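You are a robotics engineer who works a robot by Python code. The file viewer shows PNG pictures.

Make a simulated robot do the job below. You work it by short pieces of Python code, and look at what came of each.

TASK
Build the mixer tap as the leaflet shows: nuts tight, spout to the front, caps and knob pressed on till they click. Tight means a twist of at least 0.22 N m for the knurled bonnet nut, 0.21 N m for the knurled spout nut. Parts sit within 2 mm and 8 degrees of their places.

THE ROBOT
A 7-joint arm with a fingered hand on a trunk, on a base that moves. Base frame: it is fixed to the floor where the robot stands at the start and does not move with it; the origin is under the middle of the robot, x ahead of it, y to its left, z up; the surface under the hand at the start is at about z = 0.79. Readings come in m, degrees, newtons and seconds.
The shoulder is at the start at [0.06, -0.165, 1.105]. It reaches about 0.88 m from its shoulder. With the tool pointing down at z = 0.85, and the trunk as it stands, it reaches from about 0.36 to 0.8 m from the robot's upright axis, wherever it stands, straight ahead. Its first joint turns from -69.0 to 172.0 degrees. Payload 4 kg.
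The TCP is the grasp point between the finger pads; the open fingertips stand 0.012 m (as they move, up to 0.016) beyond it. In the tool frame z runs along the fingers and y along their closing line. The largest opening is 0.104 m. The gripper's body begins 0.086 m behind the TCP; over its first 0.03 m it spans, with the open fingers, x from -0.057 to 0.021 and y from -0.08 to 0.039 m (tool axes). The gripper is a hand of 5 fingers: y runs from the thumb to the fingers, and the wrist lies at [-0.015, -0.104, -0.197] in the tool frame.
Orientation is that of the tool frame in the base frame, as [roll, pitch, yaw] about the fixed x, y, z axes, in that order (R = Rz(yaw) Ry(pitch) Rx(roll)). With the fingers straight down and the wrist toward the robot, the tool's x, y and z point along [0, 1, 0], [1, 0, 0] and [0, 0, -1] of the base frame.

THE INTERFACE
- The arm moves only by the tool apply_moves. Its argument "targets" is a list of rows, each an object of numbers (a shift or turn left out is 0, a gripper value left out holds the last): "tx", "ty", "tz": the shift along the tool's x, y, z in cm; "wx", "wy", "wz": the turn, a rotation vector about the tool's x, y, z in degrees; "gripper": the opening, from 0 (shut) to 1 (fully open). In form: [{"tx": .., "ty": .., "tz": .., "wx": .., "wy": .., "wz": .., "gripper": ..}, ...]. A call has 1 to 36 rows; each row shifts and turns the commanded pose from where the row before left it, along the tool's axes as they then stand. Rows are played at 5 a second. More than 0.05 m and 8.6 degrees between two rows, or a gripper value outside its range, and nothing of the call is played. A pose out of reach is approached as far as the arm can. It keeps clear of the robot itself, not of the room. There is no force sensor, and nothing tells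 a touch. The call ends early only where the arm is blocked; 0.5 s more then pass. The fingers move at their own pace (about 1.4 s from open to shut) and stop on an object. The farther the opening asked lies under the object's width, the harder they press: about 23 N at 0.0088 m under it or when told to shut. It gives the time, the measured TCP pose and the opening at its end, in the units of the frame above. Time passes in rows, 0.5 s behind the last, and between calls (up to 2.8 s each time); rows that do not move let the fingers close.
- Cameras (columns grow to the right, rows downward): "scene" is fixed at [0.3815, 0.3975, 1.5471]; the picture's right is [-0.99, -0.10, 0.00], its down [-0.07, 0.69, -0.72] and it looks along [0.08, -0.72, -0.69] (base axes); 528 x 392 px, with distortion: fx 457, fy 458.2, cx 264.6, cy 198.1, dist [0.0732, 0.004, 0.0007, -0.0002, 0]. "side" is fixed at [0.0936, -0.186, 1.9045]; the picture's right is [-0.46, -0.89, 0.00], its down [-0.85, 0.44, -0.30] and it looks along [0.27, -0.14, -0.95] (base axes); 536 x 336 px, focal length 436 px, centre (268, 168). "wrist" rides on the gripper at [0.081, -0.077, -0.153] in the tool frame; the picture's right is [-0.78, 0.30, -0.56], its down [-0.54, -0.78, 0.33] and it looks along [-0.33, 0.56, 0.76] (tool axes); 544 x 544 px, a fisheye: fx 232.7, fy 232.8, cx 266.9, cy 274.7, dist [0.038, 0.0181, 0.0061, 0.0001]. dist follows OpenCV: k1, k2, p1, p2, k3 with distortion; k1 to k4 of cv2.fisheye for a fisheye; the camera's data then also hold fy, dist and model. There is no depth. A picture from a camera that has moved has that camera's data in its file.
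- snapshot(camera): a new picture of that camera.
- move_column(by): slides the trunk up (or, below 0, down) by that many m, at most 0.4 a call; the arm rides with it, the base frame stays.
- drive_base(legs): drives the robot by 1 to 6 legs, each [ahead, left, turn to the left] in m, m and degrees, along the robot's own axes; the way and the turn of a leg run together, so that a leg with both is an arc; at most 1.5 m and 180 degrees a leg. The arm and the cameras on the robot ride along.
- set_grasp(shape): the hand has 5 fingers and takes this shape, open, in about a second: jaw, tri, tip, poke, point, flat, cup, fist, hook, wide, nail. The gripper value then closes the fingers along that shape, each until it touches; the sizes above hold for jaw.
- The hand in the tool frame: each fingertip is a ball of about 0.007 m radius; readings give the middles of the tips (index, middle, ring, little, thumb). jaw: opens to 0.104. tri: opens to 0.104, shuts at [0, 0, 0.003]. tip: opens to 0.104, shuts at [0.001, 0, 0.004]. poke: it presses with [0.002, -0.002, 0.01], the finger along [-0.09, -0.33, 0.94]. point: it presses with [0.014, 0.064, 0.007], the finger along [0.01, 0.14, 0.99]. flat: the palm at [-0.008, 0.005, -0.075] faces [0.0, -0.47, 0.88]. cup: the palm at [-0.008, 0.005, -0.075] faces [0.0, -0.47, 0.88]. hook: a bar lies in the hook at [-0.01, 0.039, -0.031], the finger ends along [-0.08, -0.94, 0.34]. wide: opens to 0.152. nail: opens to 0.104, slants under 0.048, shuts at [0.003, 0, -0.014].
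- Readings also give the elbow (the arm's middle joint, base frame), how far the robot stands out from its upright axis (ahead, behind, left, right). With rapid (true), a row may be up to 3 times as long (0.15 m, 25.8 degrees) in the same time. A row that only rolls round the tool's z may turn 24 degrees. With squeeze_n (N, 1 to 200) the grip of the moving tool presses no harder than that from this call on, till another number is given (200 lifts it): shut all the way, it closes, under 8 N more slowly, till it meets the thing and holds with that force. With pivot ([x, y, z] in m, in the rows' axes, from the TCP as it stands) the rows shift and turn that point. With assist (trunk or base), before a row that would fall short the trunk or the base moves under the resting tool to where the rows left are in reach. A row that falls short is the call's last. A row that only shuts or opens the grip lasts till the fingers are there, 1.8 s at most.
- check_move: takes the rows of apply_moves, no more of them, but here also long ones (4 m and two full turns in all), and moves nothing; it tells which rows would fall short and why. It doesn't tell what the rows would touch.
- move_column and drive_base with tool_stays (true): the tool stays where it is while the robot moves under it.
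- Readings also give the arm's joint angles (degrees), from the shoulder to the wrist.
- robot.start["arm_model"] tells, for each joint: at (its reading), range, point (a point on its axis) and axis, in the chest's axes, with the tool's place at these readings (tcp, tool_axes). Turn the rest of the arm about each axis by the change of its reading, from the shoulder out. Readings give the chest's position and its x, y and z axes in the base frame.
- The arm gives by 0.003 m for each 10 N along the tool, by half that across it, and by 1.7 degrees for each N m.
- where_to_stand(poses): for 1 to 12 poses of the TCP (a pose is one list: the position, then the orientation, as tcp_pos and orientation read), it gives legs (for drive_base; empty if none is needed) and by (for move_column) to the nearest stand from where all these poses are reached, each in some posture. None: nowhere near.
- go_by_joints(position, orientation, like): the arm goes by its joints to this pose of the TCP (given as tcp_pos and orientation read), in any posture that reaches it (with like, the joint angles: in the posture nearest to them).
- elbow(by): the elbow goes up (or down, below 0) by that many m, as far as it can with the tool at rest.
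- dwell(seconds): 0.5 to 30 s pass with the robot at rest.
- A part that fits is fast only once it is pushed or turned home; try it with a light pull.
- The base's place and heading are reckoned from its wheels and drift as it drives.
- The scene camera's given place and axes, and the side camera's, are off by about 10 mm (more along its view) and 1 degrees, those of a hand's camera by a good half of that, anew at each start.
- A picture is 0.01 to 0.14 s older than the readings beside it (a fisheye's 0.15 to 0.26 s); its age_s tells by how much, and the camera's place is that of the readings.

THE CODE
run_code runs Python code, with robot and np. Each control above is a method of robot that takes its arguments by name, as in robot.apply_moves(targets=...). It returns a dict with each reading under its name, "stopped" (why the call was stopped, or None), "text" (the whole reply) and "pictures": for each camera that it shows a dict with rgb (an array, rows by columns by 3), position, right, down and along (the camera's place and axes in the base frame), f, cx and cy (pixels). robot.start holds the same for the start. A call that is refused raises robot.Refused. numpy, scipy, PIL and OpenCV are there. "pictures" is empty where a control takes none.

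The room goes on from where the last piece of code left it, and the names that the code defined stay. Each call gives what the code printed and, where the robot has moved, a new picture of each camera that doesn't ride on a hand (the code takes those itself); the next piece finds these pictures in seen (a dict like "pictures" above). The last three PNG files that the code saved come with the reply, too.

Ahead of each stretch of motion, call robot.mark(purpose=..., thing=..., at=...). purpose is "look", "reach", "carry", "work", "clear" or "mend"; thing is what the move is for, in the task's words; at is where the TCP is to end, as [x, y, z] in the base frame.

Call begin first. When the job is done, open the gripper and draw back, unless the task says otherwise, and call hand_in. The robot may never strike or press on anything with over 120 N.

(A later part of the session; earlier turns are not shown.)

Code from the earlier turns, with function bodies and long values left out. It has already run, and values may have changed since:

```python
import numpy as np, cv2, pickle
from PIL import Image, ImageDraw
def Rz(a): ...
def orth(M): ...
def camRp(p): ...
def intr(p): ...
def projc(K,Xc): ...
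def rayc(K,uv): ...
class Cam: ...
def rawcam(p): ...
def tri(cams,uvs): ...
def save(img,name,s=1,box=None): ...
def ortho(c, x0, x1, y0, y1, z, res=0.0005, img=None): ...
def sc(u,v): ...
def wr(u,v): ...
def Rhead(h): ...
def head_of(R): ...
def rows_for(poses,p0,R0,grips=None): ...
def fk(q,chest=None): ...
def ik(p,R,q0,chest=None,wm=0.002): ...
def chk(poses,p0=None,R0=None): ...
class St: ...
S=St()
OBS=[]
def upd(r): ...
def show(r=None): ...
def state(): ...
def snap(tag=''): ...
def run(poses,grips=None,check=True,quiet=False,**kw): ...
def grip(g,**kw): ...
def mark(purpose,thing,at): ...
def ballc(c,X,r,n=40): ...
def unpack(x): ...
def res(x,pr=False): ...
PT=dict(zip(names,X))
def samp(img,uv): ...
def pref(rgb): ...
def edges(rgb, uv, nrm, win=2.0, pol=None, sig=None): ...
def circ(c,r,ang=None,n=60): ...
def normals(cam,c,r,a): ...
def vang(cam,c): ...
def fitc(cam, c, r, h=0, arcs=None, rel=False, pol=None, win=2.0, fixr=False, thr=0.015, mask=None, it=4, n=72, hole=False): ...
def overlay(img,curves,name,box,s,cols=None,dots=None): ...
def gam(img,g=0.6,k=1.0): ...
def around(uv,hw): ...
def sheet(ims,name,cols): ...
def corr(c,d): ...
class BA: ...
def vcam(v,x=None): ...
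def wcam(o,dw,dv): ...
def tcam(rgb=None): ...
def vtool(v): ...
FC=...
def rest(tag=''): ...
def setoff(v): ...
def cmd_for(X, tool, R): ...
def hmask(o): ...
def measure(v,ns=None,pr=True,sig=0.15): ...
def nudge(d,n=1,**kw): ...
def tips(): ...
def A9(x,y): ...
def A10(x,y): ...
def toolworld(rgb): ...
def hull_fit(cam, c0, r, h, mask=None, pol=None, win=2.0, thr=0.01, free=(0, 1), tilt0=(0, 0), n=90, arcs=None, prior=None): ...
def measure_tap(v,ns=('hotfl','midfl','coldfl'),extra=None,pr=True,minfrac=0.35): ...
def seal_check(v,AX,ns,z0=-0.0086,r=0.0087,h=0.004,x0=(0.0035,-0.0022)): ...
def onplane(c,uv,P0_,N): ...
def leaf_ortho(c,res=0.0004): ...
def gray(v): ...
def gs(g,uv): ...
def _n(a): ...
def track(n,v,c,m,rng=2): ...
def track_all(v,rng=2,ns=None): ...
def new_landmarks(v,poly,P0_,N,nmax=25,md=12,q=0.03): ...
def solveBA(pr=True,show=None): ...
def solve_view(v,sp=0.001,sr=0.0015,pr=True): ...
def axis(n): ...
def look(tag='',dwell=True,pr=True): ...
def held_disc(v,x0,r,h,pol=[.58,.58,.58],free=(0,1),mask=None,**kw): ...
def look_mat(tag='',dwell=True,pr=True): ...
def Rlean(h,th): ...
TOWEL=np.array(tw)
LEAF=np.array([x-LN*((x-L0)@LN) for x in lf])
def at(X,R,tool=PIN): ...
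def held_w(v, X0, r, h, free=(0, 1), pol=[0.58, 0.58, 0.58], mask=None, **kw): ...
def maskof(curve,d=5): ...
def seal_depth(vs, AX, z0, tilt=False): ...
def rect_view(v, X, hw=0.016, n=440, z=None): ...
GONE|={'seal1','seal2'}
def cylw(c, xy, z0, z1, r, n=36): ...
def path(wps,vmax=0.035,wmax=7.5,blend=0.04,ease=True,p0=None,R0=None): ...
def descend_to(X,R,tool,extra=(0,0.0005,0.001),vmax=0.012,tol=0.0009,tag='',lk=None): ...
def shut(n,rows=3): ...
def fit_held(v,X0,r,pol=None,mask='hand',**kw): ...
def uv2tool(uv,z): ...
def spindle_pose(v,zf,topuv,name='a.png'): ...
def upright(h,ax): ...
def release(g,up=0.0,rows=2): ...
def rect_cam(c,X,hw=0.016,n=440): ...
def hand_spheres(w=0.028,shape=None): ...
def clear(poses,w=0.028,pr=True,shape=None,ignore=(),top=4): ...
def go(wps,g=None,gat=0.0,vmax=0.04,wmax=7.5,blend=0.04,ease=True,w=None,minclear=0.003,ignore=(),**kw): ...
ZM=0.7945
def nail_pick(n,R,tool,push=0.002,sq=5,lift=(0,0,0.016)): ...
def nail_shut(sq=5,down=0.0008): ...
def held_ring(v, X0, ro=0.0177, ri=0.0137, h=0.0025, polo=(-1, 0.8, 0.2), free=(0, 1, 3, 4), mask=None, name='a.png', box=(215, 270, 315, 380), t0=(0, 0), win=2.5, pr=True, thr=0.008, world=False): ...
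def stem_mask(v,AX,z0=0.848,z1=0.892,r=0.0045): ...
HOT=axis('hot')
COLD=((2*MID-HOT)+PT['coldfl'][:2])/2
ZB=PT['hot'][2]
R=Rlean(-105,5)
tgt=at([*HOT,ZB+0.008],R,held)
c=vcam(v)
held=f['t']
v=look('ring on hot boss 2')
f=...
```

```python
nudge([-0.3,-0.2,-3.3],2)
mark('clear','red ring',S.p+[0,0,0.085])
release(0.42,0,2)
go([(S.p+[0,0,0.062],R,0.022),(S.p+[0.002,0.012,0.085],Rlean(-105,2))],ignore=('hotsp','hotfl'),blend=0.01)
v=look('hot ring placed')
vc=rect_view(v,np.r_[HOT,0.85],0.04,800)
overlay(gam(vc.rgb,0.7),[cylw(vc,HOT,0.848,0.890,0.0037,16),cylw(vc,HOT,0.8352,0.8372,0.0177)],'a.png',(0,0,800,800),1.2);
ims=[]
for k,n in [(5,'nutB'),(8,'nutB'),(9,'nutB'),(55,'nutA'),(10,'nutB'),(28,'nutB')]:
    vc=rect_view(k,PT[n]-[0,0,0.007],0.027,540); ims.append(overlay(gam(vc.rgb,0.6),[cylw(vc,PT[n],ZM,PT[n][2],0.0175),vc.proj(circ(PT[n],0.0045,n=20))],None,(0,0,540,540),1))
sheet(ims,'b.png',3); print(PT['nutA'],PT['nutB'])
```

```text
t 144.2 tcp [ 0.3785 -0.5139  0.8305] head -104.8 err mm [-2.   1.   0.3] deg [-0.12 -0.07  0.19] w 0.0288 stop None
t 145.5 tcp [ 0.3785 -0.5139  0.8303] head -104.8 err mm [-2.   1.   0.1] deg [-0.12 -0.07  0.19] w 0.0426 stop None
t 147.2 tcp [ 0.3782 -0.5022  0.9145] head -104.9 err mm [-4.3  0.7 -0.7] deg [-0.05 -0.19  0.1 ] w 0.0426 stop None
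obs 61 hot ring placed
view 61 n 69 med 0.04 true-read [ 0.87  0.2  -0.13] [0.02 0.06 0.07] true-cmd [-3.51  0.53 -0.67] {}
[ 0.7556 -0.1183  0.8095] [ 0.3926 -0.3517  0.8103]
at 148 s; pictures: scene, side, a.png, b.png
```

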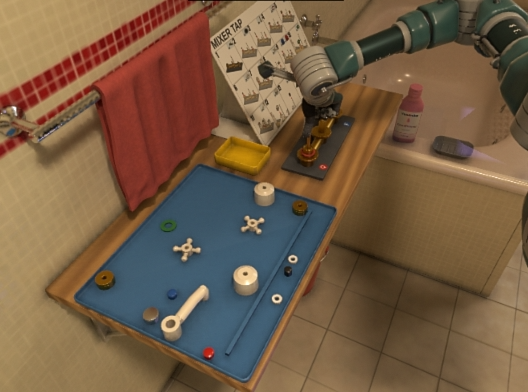

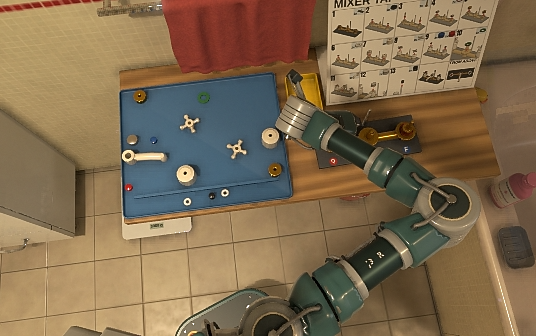

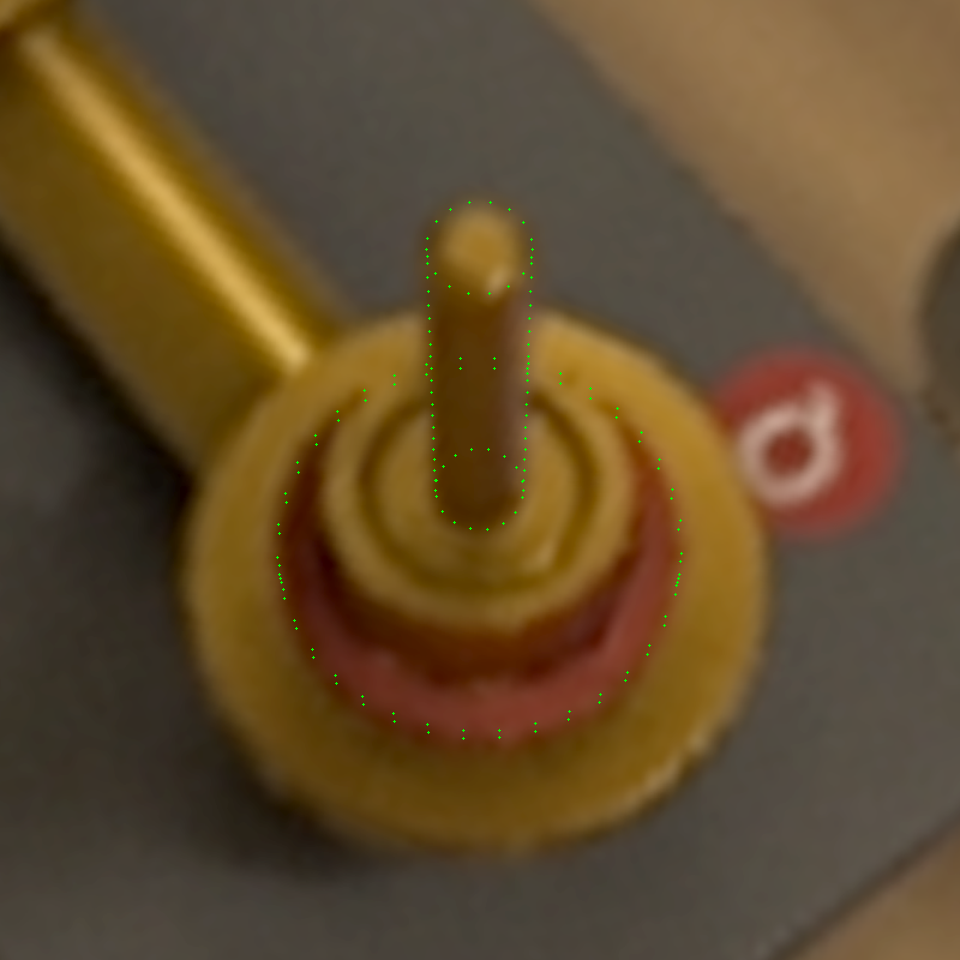

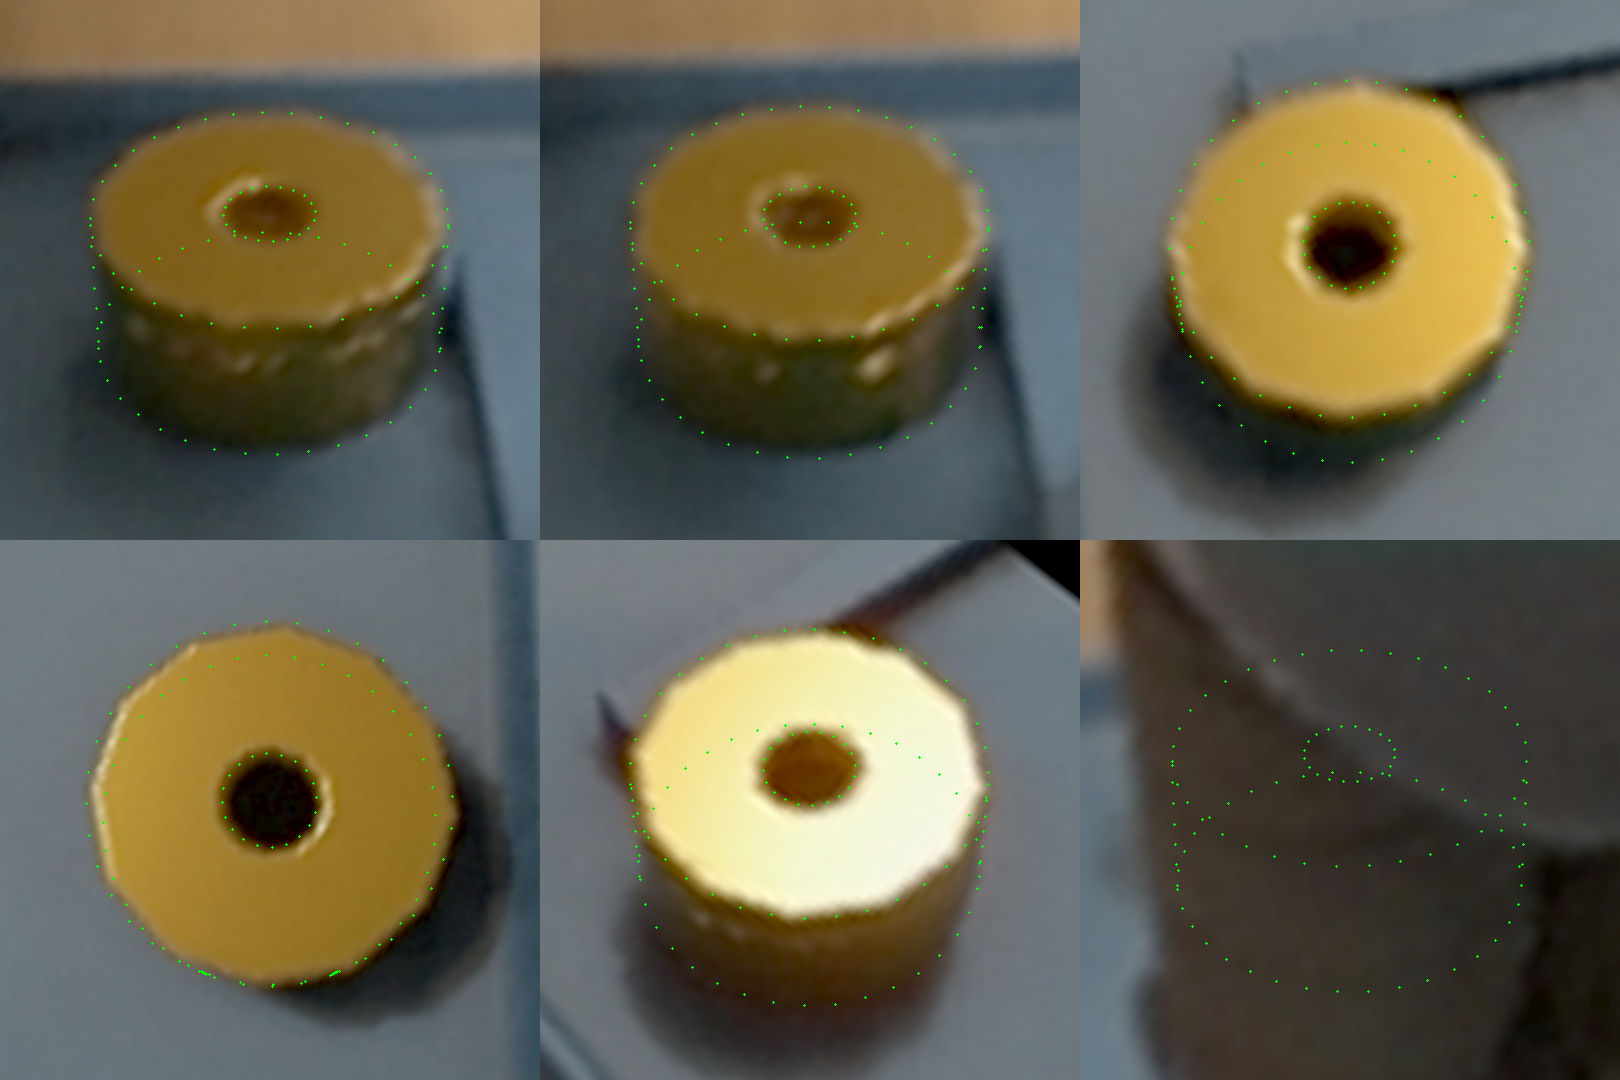

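```python
def ortho_grid(c,X,hw,z,n=600,step=0.01,g=0.65):
    res=2*hw/n; im=Image.fromarray(gam(ortho(c,X[0]-hw,X[0]+hw,X[1]-hw,X[1]+hw,z,res),g)); d=ImageDraw.Draw(im)
    for k in np.arange(-int(hw/step),int(hw/step)+1):
        u=n/2+k*step/res
        for j in np.arange(-int(hw/step),int(hw/step)+1):
            w_=n/2+j*step/res; d.ellipse([u-1,w_-1,u+1,w_+1],fill=(255,255,255) if (k or j) else (255,0,0))
    return im
ims=[ortho_grid(vcam(k),PT['nutB'],0.06,z) for z in (0.7945,0.801) for k in (9,5,10)]
sheet(ims,'a.png',3)
```

```text
at 148 s; pictures: a.png
```

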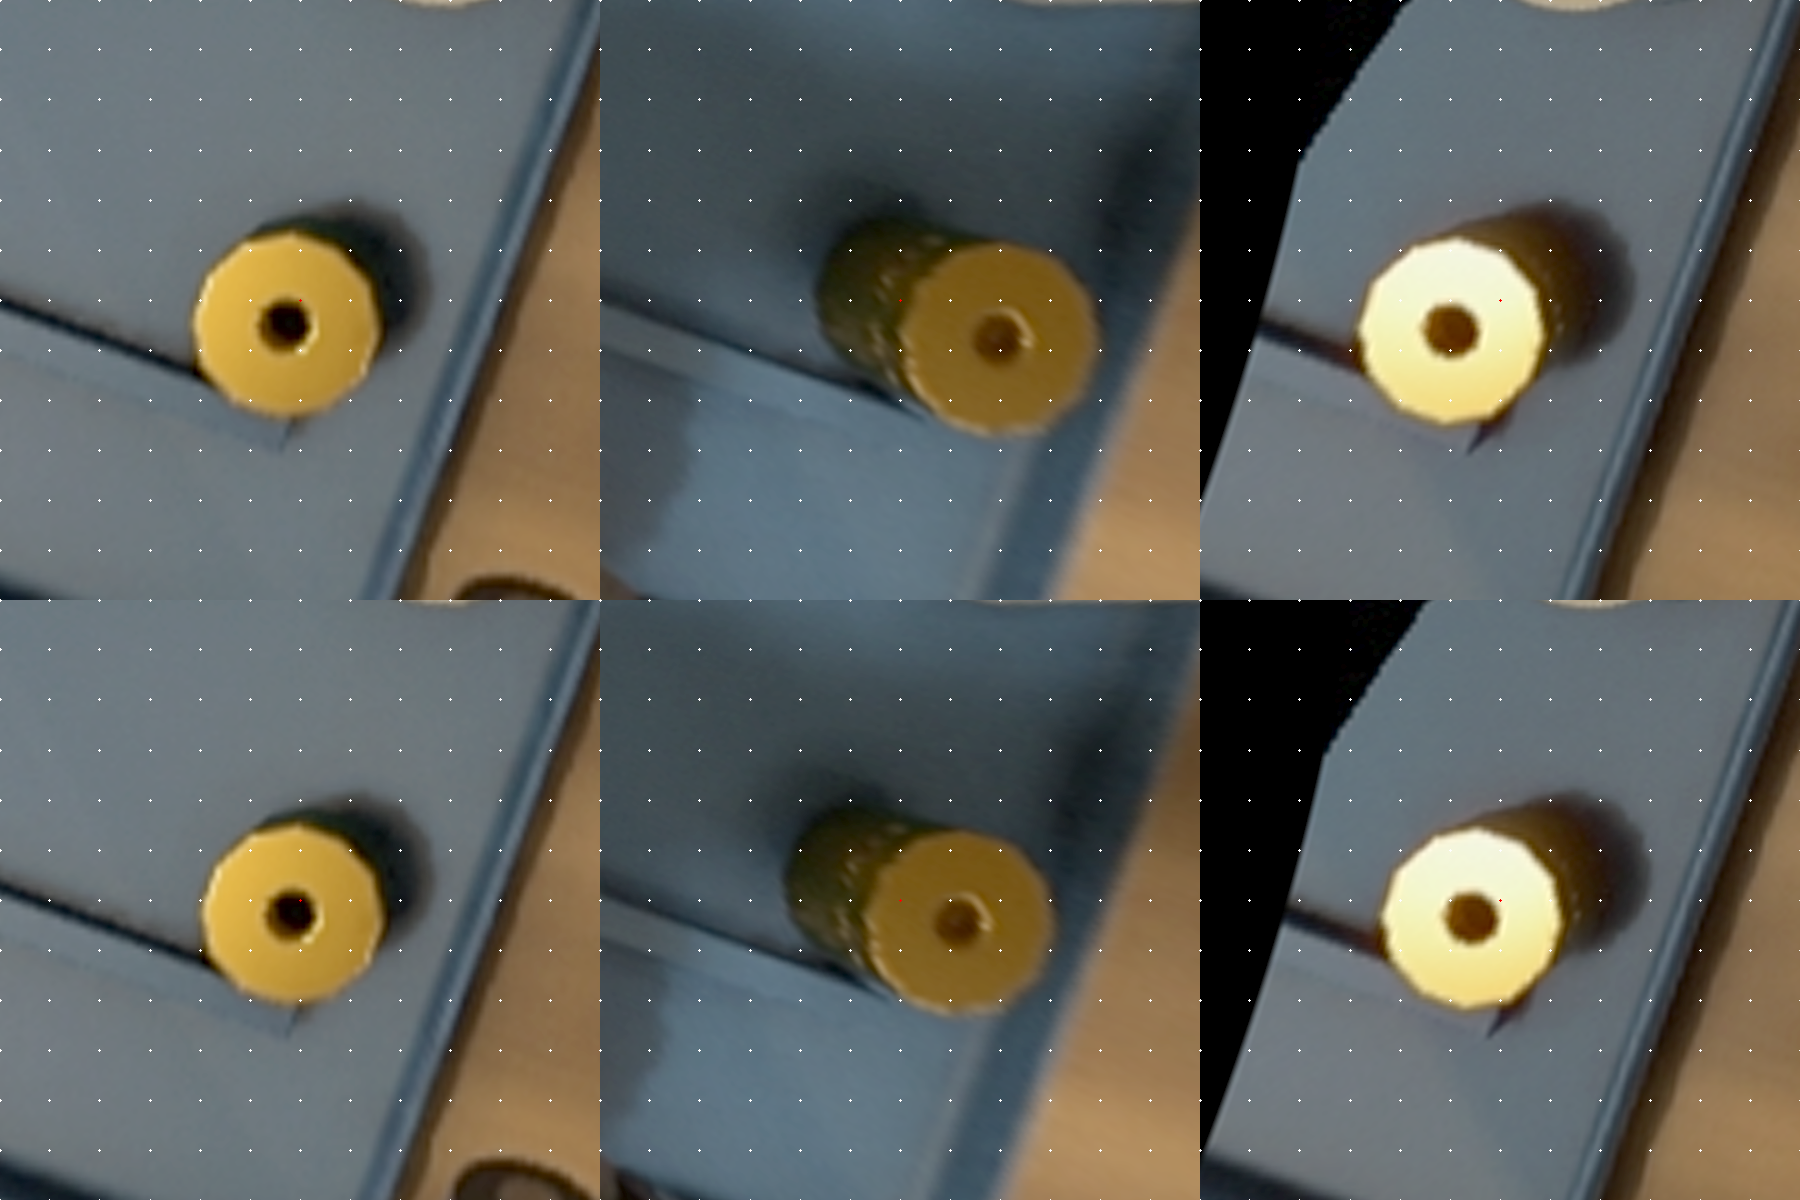

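```python
R=Rhead(-92); S.off=np.array([-0.003,0.0,-0.0003]); S.offR=np.eye(3)
TRI=np.array([0.0,0.001,0.003])
tgt=at([*PT['nutB'][:2],0.8065],R,TRI); mark('reach','bonnet nut',tgt)
upd(robot.set_grasp(shape='tri')); state()
go([(S.p+[0.004,0.05,0.004],Rhead(-101)),(tgt+[0,-0.01,0.075],R),(tgt+[0,0,0.024],R,0.02)],g=0.42,w=0.07)
v=look_mat('above nutB'); state()
p,Rv=vtool(v); print('nut in tool',Rv.T@(PT['nutB']-p)*1000)
ct=tcam(); overlay(gam(OBS[v]['pic']['rgb'],0.6),[ballc(ct,t,0.0072) for t in OBS[v]['tips']],'a.png',(160,220,380,440),6);
```

```text
t 148.6 tcp [ 0.378  -0.5027  0.9146] head -104.9 err mm [-4.5  0.2 -0.6] deg [-0.05 -0.19  0.1 ] w 0.0971 stop None
  q [93.8, 88.0, -107.5, 112.3, -124.7, 100.2, -48.9] elbow [0.0927, -0.5039, 1.1853] tips [[0.0084, 0.0594, 0.0029], [-0.0089, 0.0543, 0.0052], [-0.0253, -0.0078, -0.0554], [-0.036, -0.0086, -0.0613], [0.0009, -0.0588, 0.0016]] trunk [-0.684, 0.226]
t 150.7 tcp [ 0.3942 -0.3487  0.8354] head -92.0 err mm [-1.5  2.   1.6] deg [ 0. -0. -0.] w 0.0431 stop None
obs 62 above nutB
view 62 n 58 med 0.05 true-read [ 0.73 -0.47  0.45] [-0.01  0.01  0.08] true-cmd [-0.44  1.53  2.25] {'wash2': [0.0, 0.1], 'nutB': [-0.3, -0.1], 'shroud2': [0.3, 0.3], 'cross2': [-0.1, -0.1]}
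t 151.2 tcp [ 0.3945 -0.3487  0.8356] head -92.0 err mm [-1.2  2.   1.8] deg [-0.  -0.1 -0. ] w 0.043 stop None
  q [82.1, 68.0, -111.1, 119.9, -126.9, 99.4, -29.6] elbow [0.2011, -0.4712, 1.1638] tips [[0.0081, 0.0289, 0.0042], [-0.0089, 0.029, 0.0036], [-0.0246, -0.0073, -0.0551], [-0.0362, -0.0081, -0.0605], [-0.0005, -0.0305, 0.0028]] trunk [-0.684, 0.226]
nut in tool [-2.5549  2.611  25.6977]
at 151 s; pictures: scene, side, a.png
```

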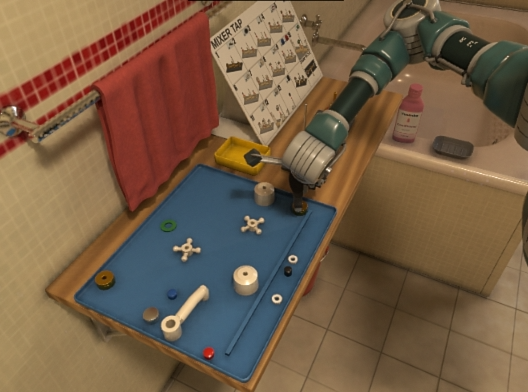

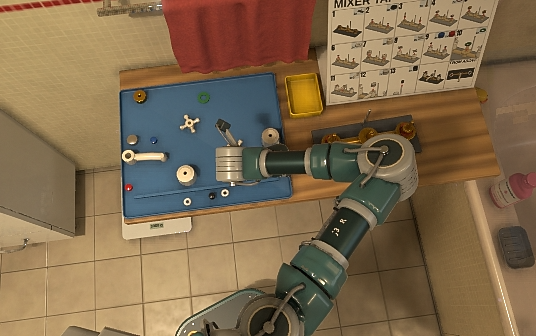

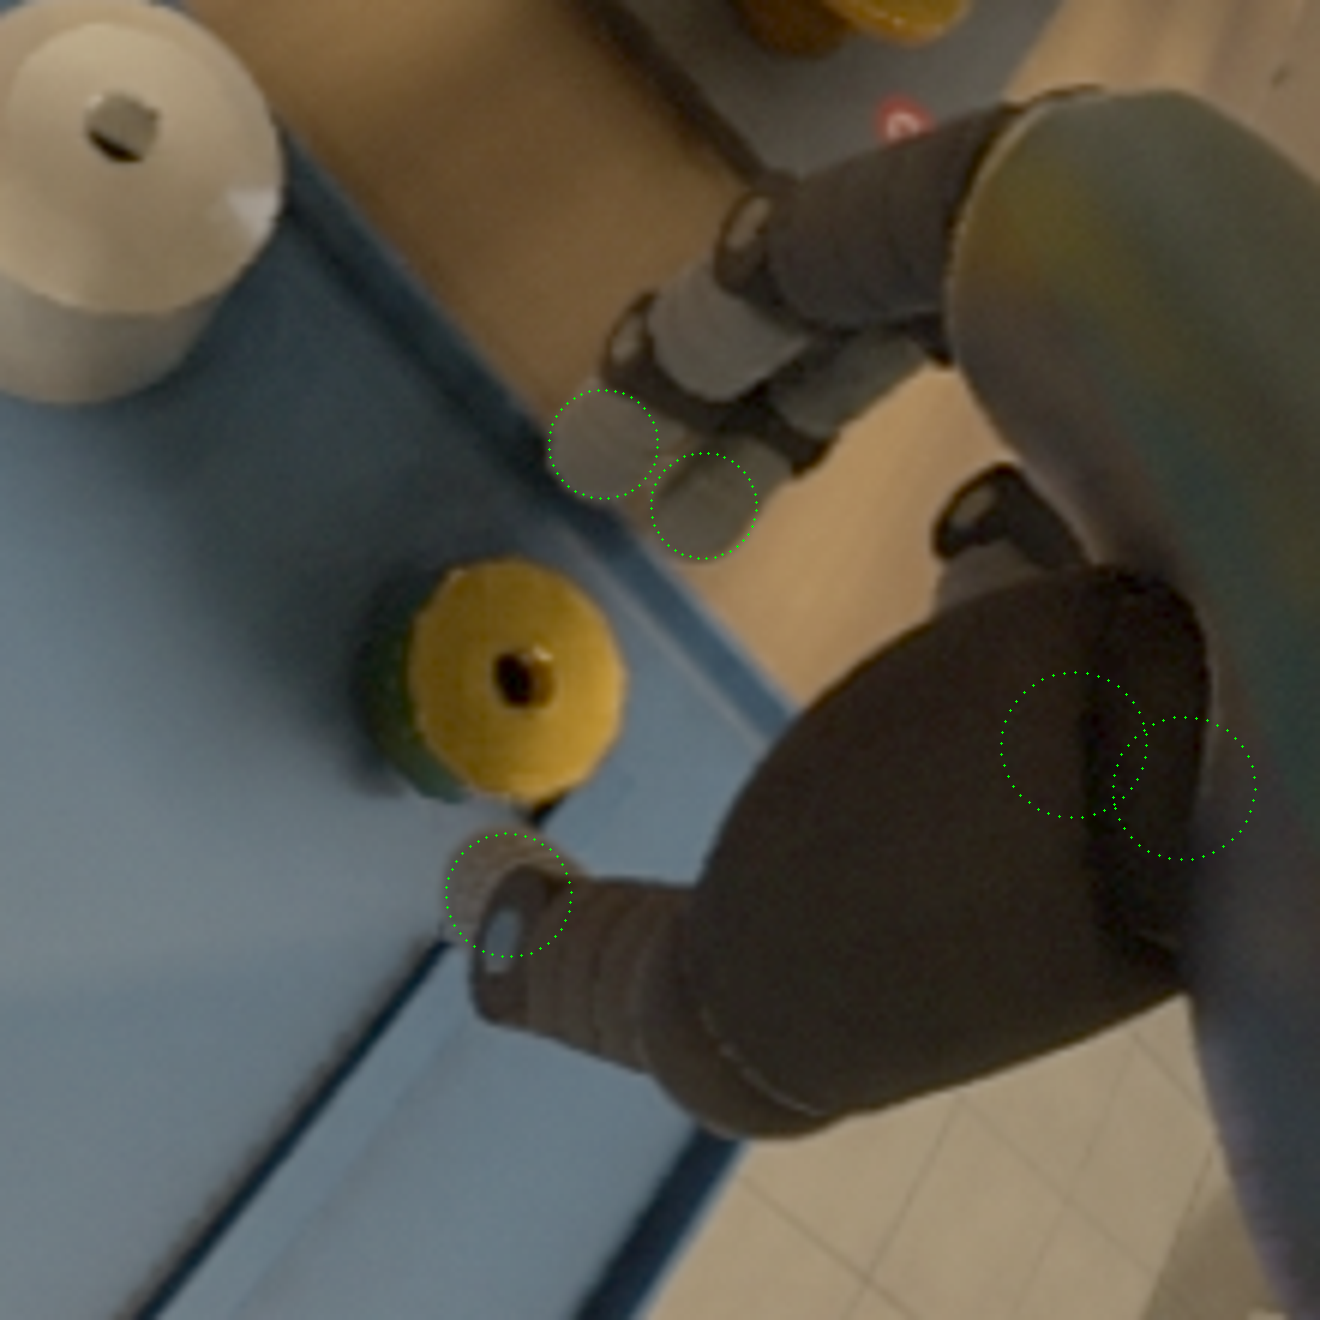

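```python
import inspect
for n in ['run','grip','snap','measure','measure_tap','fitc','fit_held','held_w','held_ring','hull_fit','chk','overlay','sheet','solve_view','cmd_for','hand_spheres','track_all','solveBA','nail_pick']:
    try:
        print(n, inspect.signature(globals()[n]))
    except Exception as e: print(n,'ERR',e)
print(FC)
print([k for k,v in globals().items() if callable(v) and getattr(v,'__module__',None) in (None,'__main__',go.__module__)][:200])
v=len(OBS)-1; print(v, OBS[v].keys())
save(gam(vcam(v).rgb),'w.png',2)
```

```text
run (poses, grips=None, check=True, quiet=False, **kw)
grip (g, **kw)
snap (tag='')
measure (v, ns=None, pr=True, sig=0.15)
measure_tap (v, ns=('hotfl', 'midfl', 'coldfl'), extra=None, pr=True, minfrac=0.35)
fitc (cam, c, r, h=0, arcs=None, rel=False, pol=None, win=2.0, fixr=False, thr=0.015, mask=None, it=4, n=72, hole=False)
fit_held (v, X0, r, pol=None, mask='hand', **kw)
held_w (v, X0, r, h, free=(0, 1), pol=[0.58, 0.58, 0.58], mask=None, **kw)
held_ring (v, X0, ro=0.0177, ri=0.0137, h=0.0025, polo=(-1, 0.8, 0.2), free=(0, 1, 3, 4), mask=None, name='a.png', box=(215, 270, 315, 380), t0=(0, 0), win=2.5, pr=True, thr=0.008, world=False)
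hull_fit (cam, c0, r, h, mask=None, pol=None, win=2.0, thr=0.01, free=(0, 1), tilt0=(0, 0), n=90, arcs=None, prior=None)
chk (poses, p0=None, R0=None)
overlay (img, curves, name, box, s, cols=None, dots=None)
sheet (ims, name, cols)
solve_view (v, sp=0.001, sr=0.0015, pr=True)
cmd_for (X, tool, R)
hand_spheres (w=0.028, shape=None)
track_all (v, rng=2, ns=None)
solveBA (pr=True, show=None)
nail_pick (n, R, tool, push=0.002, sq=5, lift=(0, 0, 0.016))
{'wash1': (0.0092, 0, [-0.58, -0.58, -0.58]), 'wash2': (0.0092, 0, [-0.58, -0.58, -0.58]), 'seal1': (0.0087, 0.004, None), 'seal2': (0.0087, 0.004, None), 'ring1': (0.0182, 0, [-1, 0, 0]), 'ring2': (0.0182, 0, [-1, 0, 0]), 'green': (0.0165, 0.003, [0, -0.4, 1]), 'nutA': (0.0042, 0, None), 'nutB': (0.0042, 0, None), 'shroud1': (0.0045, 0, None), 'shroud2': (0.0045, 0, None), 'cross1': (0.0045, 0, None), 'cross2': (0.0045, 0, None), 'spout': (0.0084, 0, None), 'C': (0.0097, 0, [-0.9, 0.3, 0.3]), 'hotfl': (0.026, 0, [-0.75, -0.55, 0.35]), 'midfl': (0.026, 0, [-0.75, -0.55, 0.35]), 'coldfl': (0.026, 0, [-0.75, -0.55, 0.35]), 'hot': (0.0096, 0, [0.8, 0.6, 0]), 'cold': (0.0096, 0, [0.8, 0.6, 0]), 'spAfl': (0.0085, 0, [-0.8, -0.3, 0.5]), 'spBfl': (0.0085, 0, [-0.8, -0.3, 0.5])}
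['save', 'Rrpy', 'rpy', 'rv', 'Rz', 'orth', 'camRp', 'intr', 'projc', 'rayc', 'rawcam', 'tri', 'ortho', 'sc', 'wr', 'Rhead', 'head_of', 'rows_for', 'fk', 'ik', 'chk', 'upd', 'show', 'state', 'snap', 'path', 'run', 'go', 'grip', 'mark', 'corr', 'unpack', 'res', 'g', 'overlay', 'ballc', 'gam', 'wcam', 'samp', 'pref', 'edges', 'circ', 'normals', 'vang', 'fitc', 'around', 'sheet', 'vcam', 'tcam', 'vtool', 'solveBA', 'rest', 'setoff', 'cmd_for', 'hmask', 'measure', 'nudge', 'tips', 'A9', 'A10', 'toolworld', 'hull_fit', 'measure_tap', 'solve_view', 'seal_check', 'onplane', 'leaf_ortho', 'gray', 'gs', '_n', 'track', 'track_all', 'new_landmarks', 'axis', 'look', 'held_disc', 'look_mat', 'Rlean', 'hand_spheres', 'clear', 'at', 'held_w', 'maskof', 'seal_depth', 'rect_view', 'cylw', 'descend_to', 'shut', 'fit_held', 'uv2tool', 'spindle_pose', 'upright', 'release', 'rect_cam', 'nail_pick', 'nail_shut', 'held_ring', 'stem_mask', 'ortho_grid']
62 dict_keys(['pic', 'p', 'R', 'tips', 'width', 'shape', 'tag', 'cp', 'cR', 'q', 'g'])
at 151 s; pictures: w.png
```

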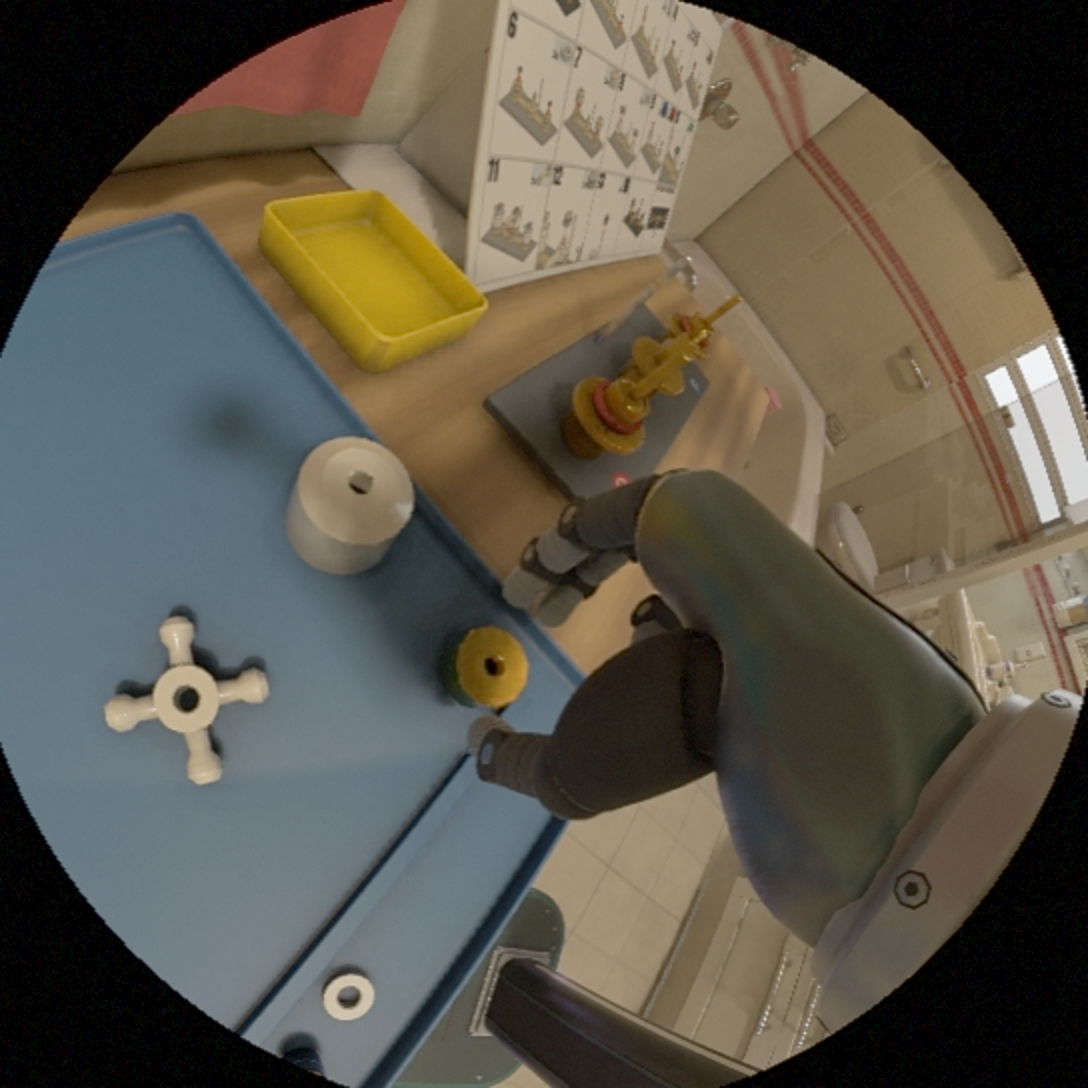

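```python
R=Rhead(-92)
X=PT['nutB'].copy(); X[2]=0.8067
hd=np.array([np.cos(np.radians(-92)),np.sin(np.radians(-92)),0])
X=X-hd*0.0012
mark('reach','bonnet nut',X)
t=at(X,R,np.array([-0.0004,0.0008,0.0035])); print(t,S.p)
go([(t+[0,0,0.012],R,0.012),(t,R,0.01)],g=0.39,ignore=('nutB',))
v=look_mat('nutB low'); p,Rv=vtool(v); print('nut top in tool',Rv.T@(PT['nutB']-p)*1000,'off',S.off*1000); print(OBS[v]['tips']*1000, S.last['width'])
save(gam(vcam(v).rgb),'w.png',4,box=(180,230,380,430))
```

```text
[ 0.3935 -0.3512  0.808 ] [ 0.3957 -0.3507  0.8338]
t 152.5 tcp [ 0.3915 -0.3491  0.809 ] head -92.0 err mm [-2.   2.1  1. ] deg [-0.1 -0.1 -0. ] w 0.0402 stop None
obs 63 nutB low
view 63 n 56 med 0.04 true-read [ 0.26 -0.49  0.45] [ 0.01 -0.04  0.11] true-cmd [-1.87  1.75  1.4 ] {'wash2': [-0.1, -0.2], 'nutB': [1.6, 0.0], 'shroud2': [0.0, 0.1], 'cross2': [-0.1, 0.0]}
nut top in tool [ 1.0463  2.1747 -0.9904] off [-1.8721  1.7491  1.3966]
[[  7.7  26.6   3.9]
 [ -9.5  26.5   3.2]
 [-24.6  -7.3 -55.1]
 [-37.3  -7.9 -61.7]
 [  0.2 -28.3   2.2]] 0.0403
at 153 s; pictures: scene, side, w.png
```

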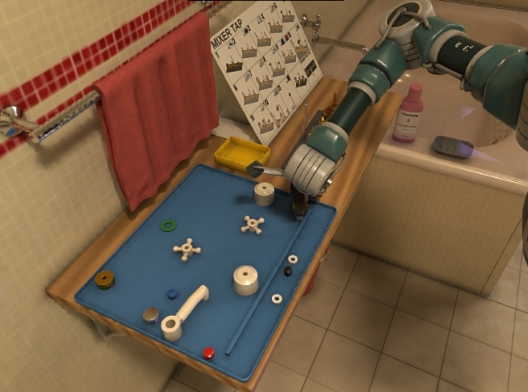

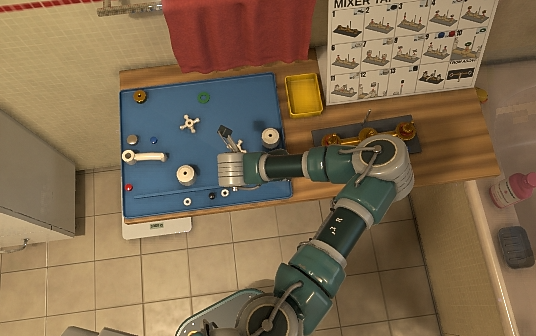

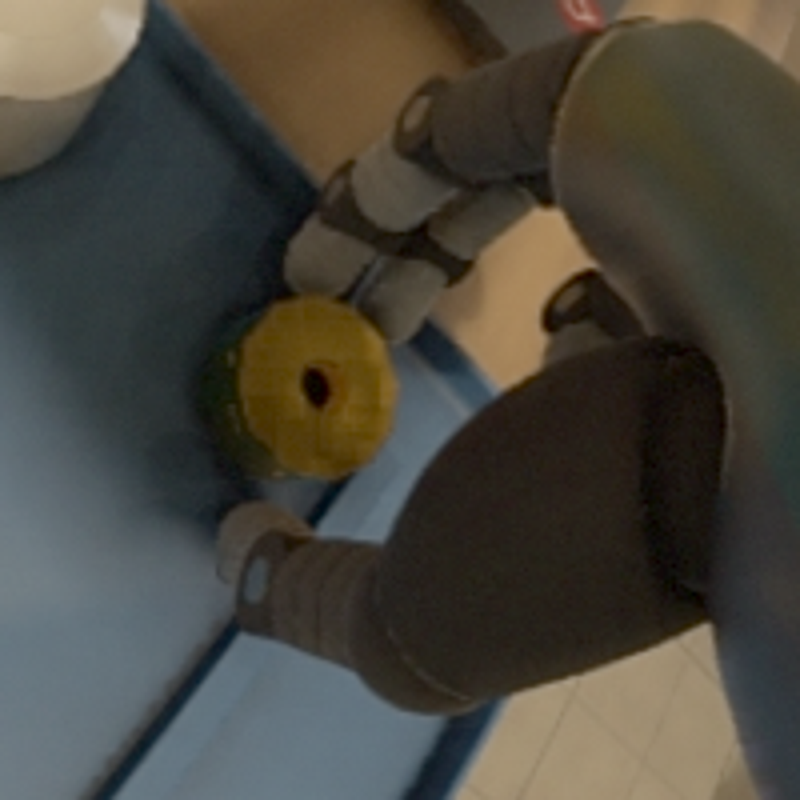

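```python
p1=S.p+np.array([0.0012,-0.0008,-0.001])
run([(p1,S.R)]*3,[0.0,None,None],check=False,squeeze_n=12)
GONE.add('nutB')
o=rest('nutB gripped'); v=len(OBS)-1
print(o['tips']*1000,S.last['width'])
save(gam(vcam(v).rgb),'w.png',4,box=(180,230,380,430))
```

```text
t 154.1 tcp [ 0.3928 -0.3503  0.8069] head -92.0 err mm [-1.9  1.7 -0.1] deg [ 0. -0. -0.] w 0.0287 stop None
obs 64 nutB gripped
[[  7.9  21.6   4.3]
 [ -8.1  20.7   3.6]
 [-24.7  -7.4 -62.9]
 [-36.3  -7.5 -67.9]
 [ -0.6 -23.5   2.8]] 0.0284
at 155 s; pictures: scene, side, w.png
```

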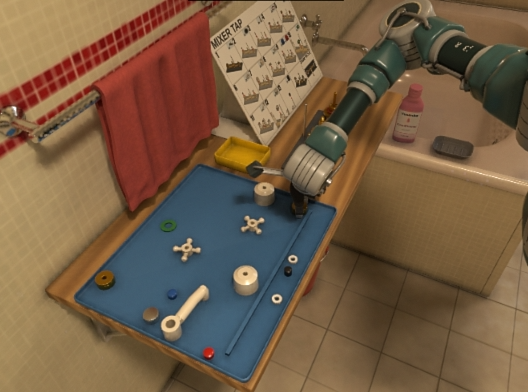

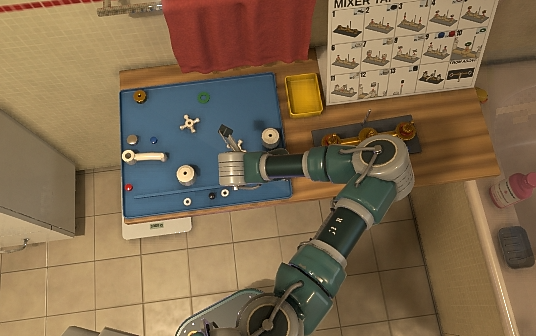

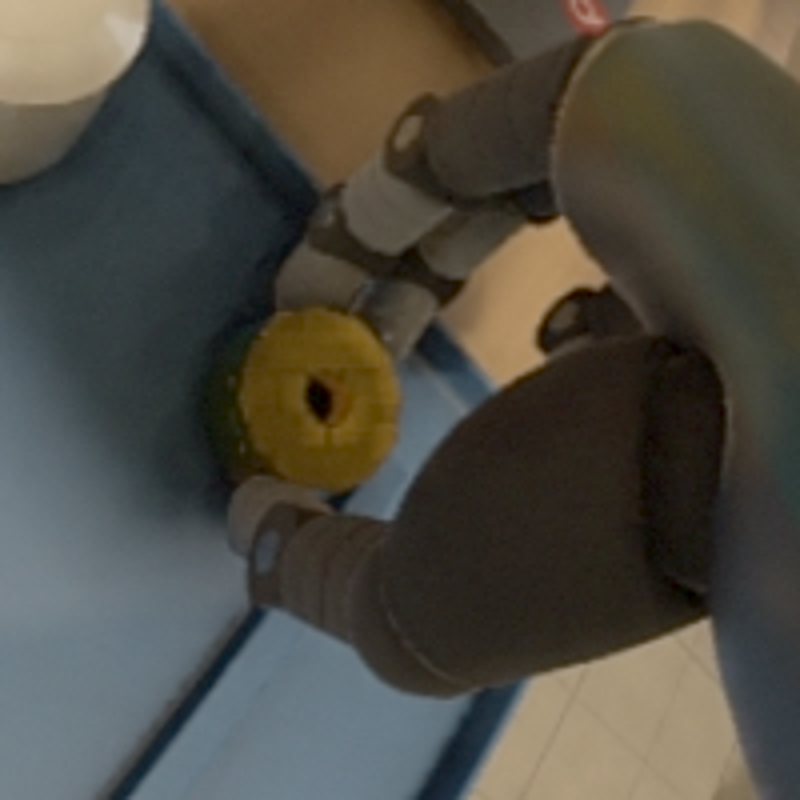

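```python
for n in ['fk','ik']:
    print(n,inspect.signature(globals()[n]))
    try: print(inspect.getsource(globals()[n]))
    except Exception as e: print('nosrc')
print(robot.start['arm_model'])
print({k:v for k,v in S.last.items() if k not in('pictures',)})
```

```text
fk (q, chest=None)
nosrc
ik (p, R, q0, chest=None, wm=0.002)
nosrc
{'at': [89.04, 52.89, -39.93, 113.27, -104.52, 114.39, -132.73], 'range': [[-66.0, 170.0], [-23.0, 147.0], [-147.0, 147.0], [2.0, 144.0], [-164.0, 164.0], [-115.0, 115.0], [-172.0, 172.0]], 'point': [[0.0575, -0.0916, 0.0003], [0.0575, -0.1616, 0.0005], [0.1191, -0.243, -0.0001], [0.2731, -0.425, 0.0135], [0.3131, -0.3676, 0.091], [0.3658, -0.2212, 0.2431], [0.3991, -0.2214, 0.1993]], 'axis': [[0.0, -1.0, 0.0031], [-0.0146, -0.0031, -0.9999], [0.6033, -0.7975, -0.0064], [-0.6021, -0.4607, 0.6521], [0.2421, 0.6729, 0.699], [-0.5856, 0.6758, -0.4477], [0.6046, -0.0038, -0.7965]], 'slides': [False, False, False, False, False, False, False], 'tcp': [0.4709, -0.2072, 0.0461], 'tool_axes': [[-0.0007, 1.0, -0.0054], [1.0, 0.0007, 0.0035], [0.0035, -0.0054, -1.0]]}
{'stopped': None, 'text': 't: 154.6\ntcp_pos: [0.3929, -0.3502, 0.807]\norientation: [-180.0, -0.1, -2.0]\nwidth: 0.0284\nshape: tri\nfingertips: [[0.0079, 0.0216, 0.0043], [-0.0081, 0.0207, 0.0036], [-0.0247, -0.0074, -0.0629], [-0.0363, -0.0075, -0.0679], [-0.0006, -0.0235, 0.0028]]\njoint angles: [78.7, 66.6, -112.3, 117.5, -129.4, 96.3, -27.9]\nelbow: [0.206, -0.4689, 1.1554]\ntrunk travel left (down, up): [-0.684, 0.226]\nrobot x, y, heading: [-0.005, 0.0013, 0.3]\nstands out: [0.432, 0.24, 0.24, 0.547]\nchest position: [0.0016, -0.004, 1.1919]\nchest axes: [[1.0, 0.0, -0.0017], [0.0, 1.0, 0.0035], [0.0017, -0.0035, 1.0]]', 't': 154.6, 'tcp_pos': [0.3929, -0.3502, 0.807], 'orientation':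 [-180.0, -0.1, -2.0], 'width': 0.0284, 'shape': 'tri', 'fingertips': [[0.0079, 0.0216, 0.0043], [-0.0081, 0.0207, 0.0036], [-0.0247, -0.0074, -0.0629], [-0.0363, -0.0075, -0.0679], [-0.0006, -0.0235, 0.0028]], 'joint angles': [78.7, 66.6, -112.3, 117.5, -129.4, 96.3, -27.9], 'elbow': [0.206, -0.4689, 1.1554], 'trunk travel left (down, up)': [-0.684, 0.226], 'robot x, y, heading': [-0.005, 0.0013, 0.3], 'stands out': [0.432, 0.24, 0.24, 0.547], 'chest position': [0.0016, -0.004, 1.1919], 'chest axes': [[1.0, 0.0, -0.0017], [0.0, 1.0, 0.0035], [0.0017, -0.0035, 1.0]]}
at 155 s; pictures: none, as the robot has not moved
```

```python
q=np.array(S.last['joint angles'])
r=fk(q); print(type(r),[np.shape(x) for x in r]); print(r)
r=ik(np.r_[HOT[:2],0.85],Rhead(-100),q); print(r)
```

```text
<class 'tuple'> [(3,), (3, 3), (7, 3)]
(array([ 0.3916, -0.3482,  0.7235]), array([[ 0.9994, -0.0339,  0.0044],
       [-0.0339, -0.9994, -0.0038],
       [ 0.0046,  0.0036, -1.    ]]), [array([ 0.06  , -0.095 ,  1.1053]), array([ 0.06  , -0.165 ,  1.1053]), array([ 0.0998, -0.2587,  1.0974]), array([ 0.2076, -0.4697,  1.0681]), array([ 0.272 , -0.4058,  1.0165]), array([ 0.3792, -0.2427,  0.9204]), array([ 0.3783, -0.2759,  0.8766])])
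(array([  53.3051,   89.0012,  -63.06  ,  110.1979, -125.4989,  100.6784,  -59.1424]), np.float64(2.5177211815170522e-05))
at 155 s; pictures: none, as the robot has not moved
```

```python
DZ=np.array([0,0,0.0835])
def sweep(XY,z,hs,q0):
    q=np.array(q0,float)
    for h in hs:
        q,e=ik(np.r_[XY[:2],z]-DZ,Rhead(h),q); p,Rm,J=fk(q); J=np.array(J)+DZ
        seg=np.vstack([np.linspace(J[3],J[5],12)])
        dl=np.linalg.norm(seg[:,None]-LEAF[None],axis=2).min(); dt=np.linalg.norm(seg[:,None]-TOWEL[None],axis=2).min()
        cl=clear([(np.r_[XY[:2],z],Rhead(h))],0.04,pr=False,top=30)
        print(h,np.round(q),'e %.4f'%e,'elb',J[3].round(3),'wr',J[5].round(3),'leaf %.3f towel %.3f'%(dl,dt),cl['leaflet'],cl['towel'],cl['rod'])
    return q
for XY in (HOT,COLD):
    print(XY)
    sweep(XY,0.85,range(-90,-10,15),q); sweep(XY,0.85,range(-105,-230,-15),q)
```

```text
[ 0.3827 -0.5136]
-90 [  42.   88.  -66.  109. -134.   85.  -59.] e 0.0000 elb [ 0.087 -0.504  1.171] wr [ 0.368 -0.409  1.047] leaf 0.297 towel 0.287 (0.1128, 'tip0') (0.158, 'cam') (0.0588, 'PIP0')
-75 [ -18.  100.  -16.  112. -134.   67.  -61.] e 0.0000 elb [ 0.096 -0.5    1.236] wr [ 0.341 -0.417  1.047] leaf 0.310 towel 0.309 (0.1083, 'tip0') (0.1855, 'cam') (0.0586, 'PIP1')
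-60 [   4.  101.  -40.  113. -140.   56.  -72.] e 0.0000 elb [ 0.072 -0.501  1.241] wr [ 0.317 -0.431  1.047] leaf 0.319 towel 0.325 (0.1051, 'tip0') (0.1925, 'k1') (0.0594, 'PIP1')
-45 [  29.  101.  -64.  113. -142.   45.  -87.] e 0.0000 elb [ 0.044 -0.502  1.236] wr [ 0.298 -0.45   1.047] leaf 0.324 towel 0.336 (0.1034, 'tip0') (0.1876, 'PIP0') (0.0523, 'k3')
-30 [  40.  103.  -76.  111. -139.   33. -105.] e 0.0000 elb [ 0.027 -0.501  1.236] wr [ 0.285 -0.474  1.047] leaf 0.326 towel 0.341 (0.1038, 'tip0') (0.1847, 'PIP0') (0.0476, 'k3')
-15 [  24.  106.  -65.  107. -128.   17. -124.] e 0.0000 elb [ 0.038 -0.497  1.26 ] wr [ 0.278 -0.501  1.047] leaf 0.323 towel 0.342 (0.1035, 'tip1') (0.1851, 'PIP0') (0.0479, 'l2')
-105 [  61.   84.  -83.  104. -128.   93.  -49.] e 0.0000 elb [ 0.111 -0.501  1.163] wr [ 0.395 -0.409  1.047] leaf 0.280 towel 0.261 (0.1183, 'tip0') (0.1337, 'cam') (0.0596, 'PIP0')
-120 [  72.   80.  -94.   98. -120.   98.  -38.] e 0.0000 elb [ 0.134 -0.497  1.163] wr [ 0.422 -0.416  1.047] leaf 0.260 towel 0.234 (0.1233, 'cam') (0.1142, 'cam') (0.0644, 'PIP0')
-135 [  79.   77. -101.   92. -111.  101.  -27.] e 0.0000 elb [ 0.155 -0.491  1.166] wr [ 0.446 -0.429  1.047] leaf 0.238 towel 0.207 (0.1023, 'cam') (0.1009, 'cam') (0.0722, 'PIP0')
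-150 [  83.   74. -105.   85. -102.  103.  -18.] e 0.0000 elb [ 0.171 -0.486  1.169] wr [ 0.466 -0.448  1.047] leaf 0.214 towel 0.181 (0.0898, 'cam') (0.0983, 'cam') (0.0805, 'k1')
-165 [  84.   72. -107.   78.  -93.  104.   -9.] e 0.0000 elb [ 0.184 -0.482  1.17 ] wr [ 0.48  -0.472  1.047] leaf 0.189 towel 0.159 (0.0899, 'cam') (0.1017, 'wrist') (0.0888, 'k1')
-180 [  84.   70. -108.   71.  -84.  104.    0.] e 0.0000 elb [ 0.191 -0.479  1.169] wr [ 0.487 -0.499  1.047] leaf 0.167 towel 0.143 (0.0986, 'cam') (0.0849, 'wrist') (0.0924, 'thb')
-195 [  83.   70. -106.   65.  -76.  104.    9.] e 0.0000 elb [ 0.193 -0.478  1.166] wr [ 0.487 -0.526  1.047] leaf 0.150 towel 0.132 (0.0925, 'wrist') (0.0747, 'wrist') (0.0796, 'cam')
-210 [  80.   70. -103.   61.  -70.  104.   19.] e 0.0000 elb [ 0.19  -0.479  1.162] wr [ 0.481 -0.553  1.047] leaf 0.143 towel 0.134 (0.085, 'wrist') (0.0762, 'wrist') (0.0695, 'thb')
-225 [ 77.  72. -99.  58. -64. 102.  29.] e 0.0000 elb [ 0.181 -0.482  1.157] wr [ 0.467 -0.577  1.047] leaf 0.146 towel 0.147 (0.0882, 'wrist') (0.0895, 'wrist') (0.0593, 'thb')
[ 0.3219 -0.7042]
-90 [  -6.  103.  -39.   83. -116.   47.  -75.] e 0.0000 elb [ 0.083 -0.499  1.253] wr [ 0.307 -0.6    1.047] leaf 0.270 towel 0.309 (0.107, 'tip0') (0.1916, 'cam') (0.0607, 'thb')
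-75 [   1.  105.  -50.   85. -119.   34.  -83.] e 0.0000 elb [ 0.072 -0.497  1.264] wr [ 0.28  -0.607  1.047] leaf 0.290 towel 0.336 (0.1024, 'tip0') (0.2087, 'cam') (0.0713, 'thb')
-60 [   8.  106.  -58.   84. -118.   22.  -98.] e 0.0000 elb [ 0.06  -0.496  1.268] wr [ 0.257 -0.621  1.047] leaf 0.305 towel 0.362 (0.0992, 'tip0') (0.2326, 'cam') (0.0826, 'cam')
-45 [  -4.  109.  -56.   81.  -92.    5. -131.] e 0.0001 elb [ 0.077 -0.492  1.282] wr [ 0.237 -0.641  1.047] leaf 0.315 towel 0.384 (0.0975, 'tip0') (0.2603, 'cam') (0.0938, 'k1')
-30 [ -27.  114.  -50.   76. -119.  -18. -103.] e 0.0000 elb [ 0.127 -0.482  1.293] wr [ 0.224 -0.665  1.047] leaf 0.319 towel 0.402 (0.0973, 'tip0') (0.2821, 'k1') (0.0851, 'k1')
-15 [ -33.  112.  -48.   69. -127.  -32. -105.] e 0.0000 elb [ 0.133 -0.485  1.278] wr [ 0.217 -0.692  1.047] leaf 0.317 towel 0.416 (0.0976, 'tip1') (0.277, 'k1') (0.077, 'k1')
-105 [ -13.   99.  -25.   80. -115.   61.  -68.] e 0.0000 elb [ 0.088 -0.502  1.228] wr [ 0.334 -0.599  1.047] leaf 0.248 towel 0.282 (0.1125, 'tip0') (0.1844, 'cam') (0.0521, 'thb')
-120 [ -41.  105.   -5.   74. -102.   64.  -59.] e 0.0000 elb [ 0.131 -0.494  1.24 ] wr [ 0.361 -0.606  1.047] leaf 0.224 towel 0.256 (0.0967, 'cam') (0.1883, 'cam') (0.047, 'thb')
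-135 [-55. 112.  -0.  66. -84.  66. -53.] e 0.0000 elb [ 0.176 -0.48   1.247] wr [ 0.385 -0.62   1.047] leaf 0.201 towel 0.235 (0.0862, 'cam') (0.1775, 'wrist') (0.0467, 'thb')
-150 [-65. 117.   2.  55. -67.  70. -51.] e 0.0001 elb [ 0.211 -0.467  1.236] wr [ 0.405 -0.639  1.047] leaf 0.179 towel 0.222 (0.0819, 'cam') (0.1641, 'wrist') (0.0511, 'thb')
-165 [-66. 118.  -0.  52. -58.  74. -43.] e 1.4112 elb [ 0.215 -0.465  1.236] wr [ 0.404 -0.651  1.056] leaf 0.180 towel 0.227 (0.0841, 'cam') (0.1605, 'wrist') (0.0589, 'body')
-180 [-66. 117.  -0.  50. -52.  78. -35.] e 2.7738 elb [ 0.211 -0.467  1.234] wr [ 0.399 -0.664  1.064] leaf 0.185 towel 0.237 (0.0887, 'wrist') (0.1673, 'wrist') (0.069, 'body')
-195 [-66. 116.  -0.  47. -45.  81. -26.] e 3.9393 elb [ 0.206 -0.47   1.232] wr [ 0.389 -0.678  1.071] leaf 0.192 towel 0.252 (0.0805, 'wrist') (0.1832, 'wrist') (0.0628, 'l')
-210 [-66. 115.  -0.  45. -37.  84. -16.] e 4.8568 elb [ 0.198 -0.474  1.229] wr [ 0.377 -0.693  1.077] leaf 0.201 towel 0.270 (0.0782, 'wrist') (0.2057, 'wrist') (0.0569, 'l')
-225 [-66. 113.   0.  42. -30.  85.  -6.] e 5.4795 elb [ 0.19  -0.478  1.225] wr [ 0.361 -0.707  1.08 ] leaf 0.211 towel 0.291 (0.0823, 'wrist') (0.2319, 'wrist') (0.0534, 'l2')
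at 155 s; pictures: none, as the robot has not moved
```

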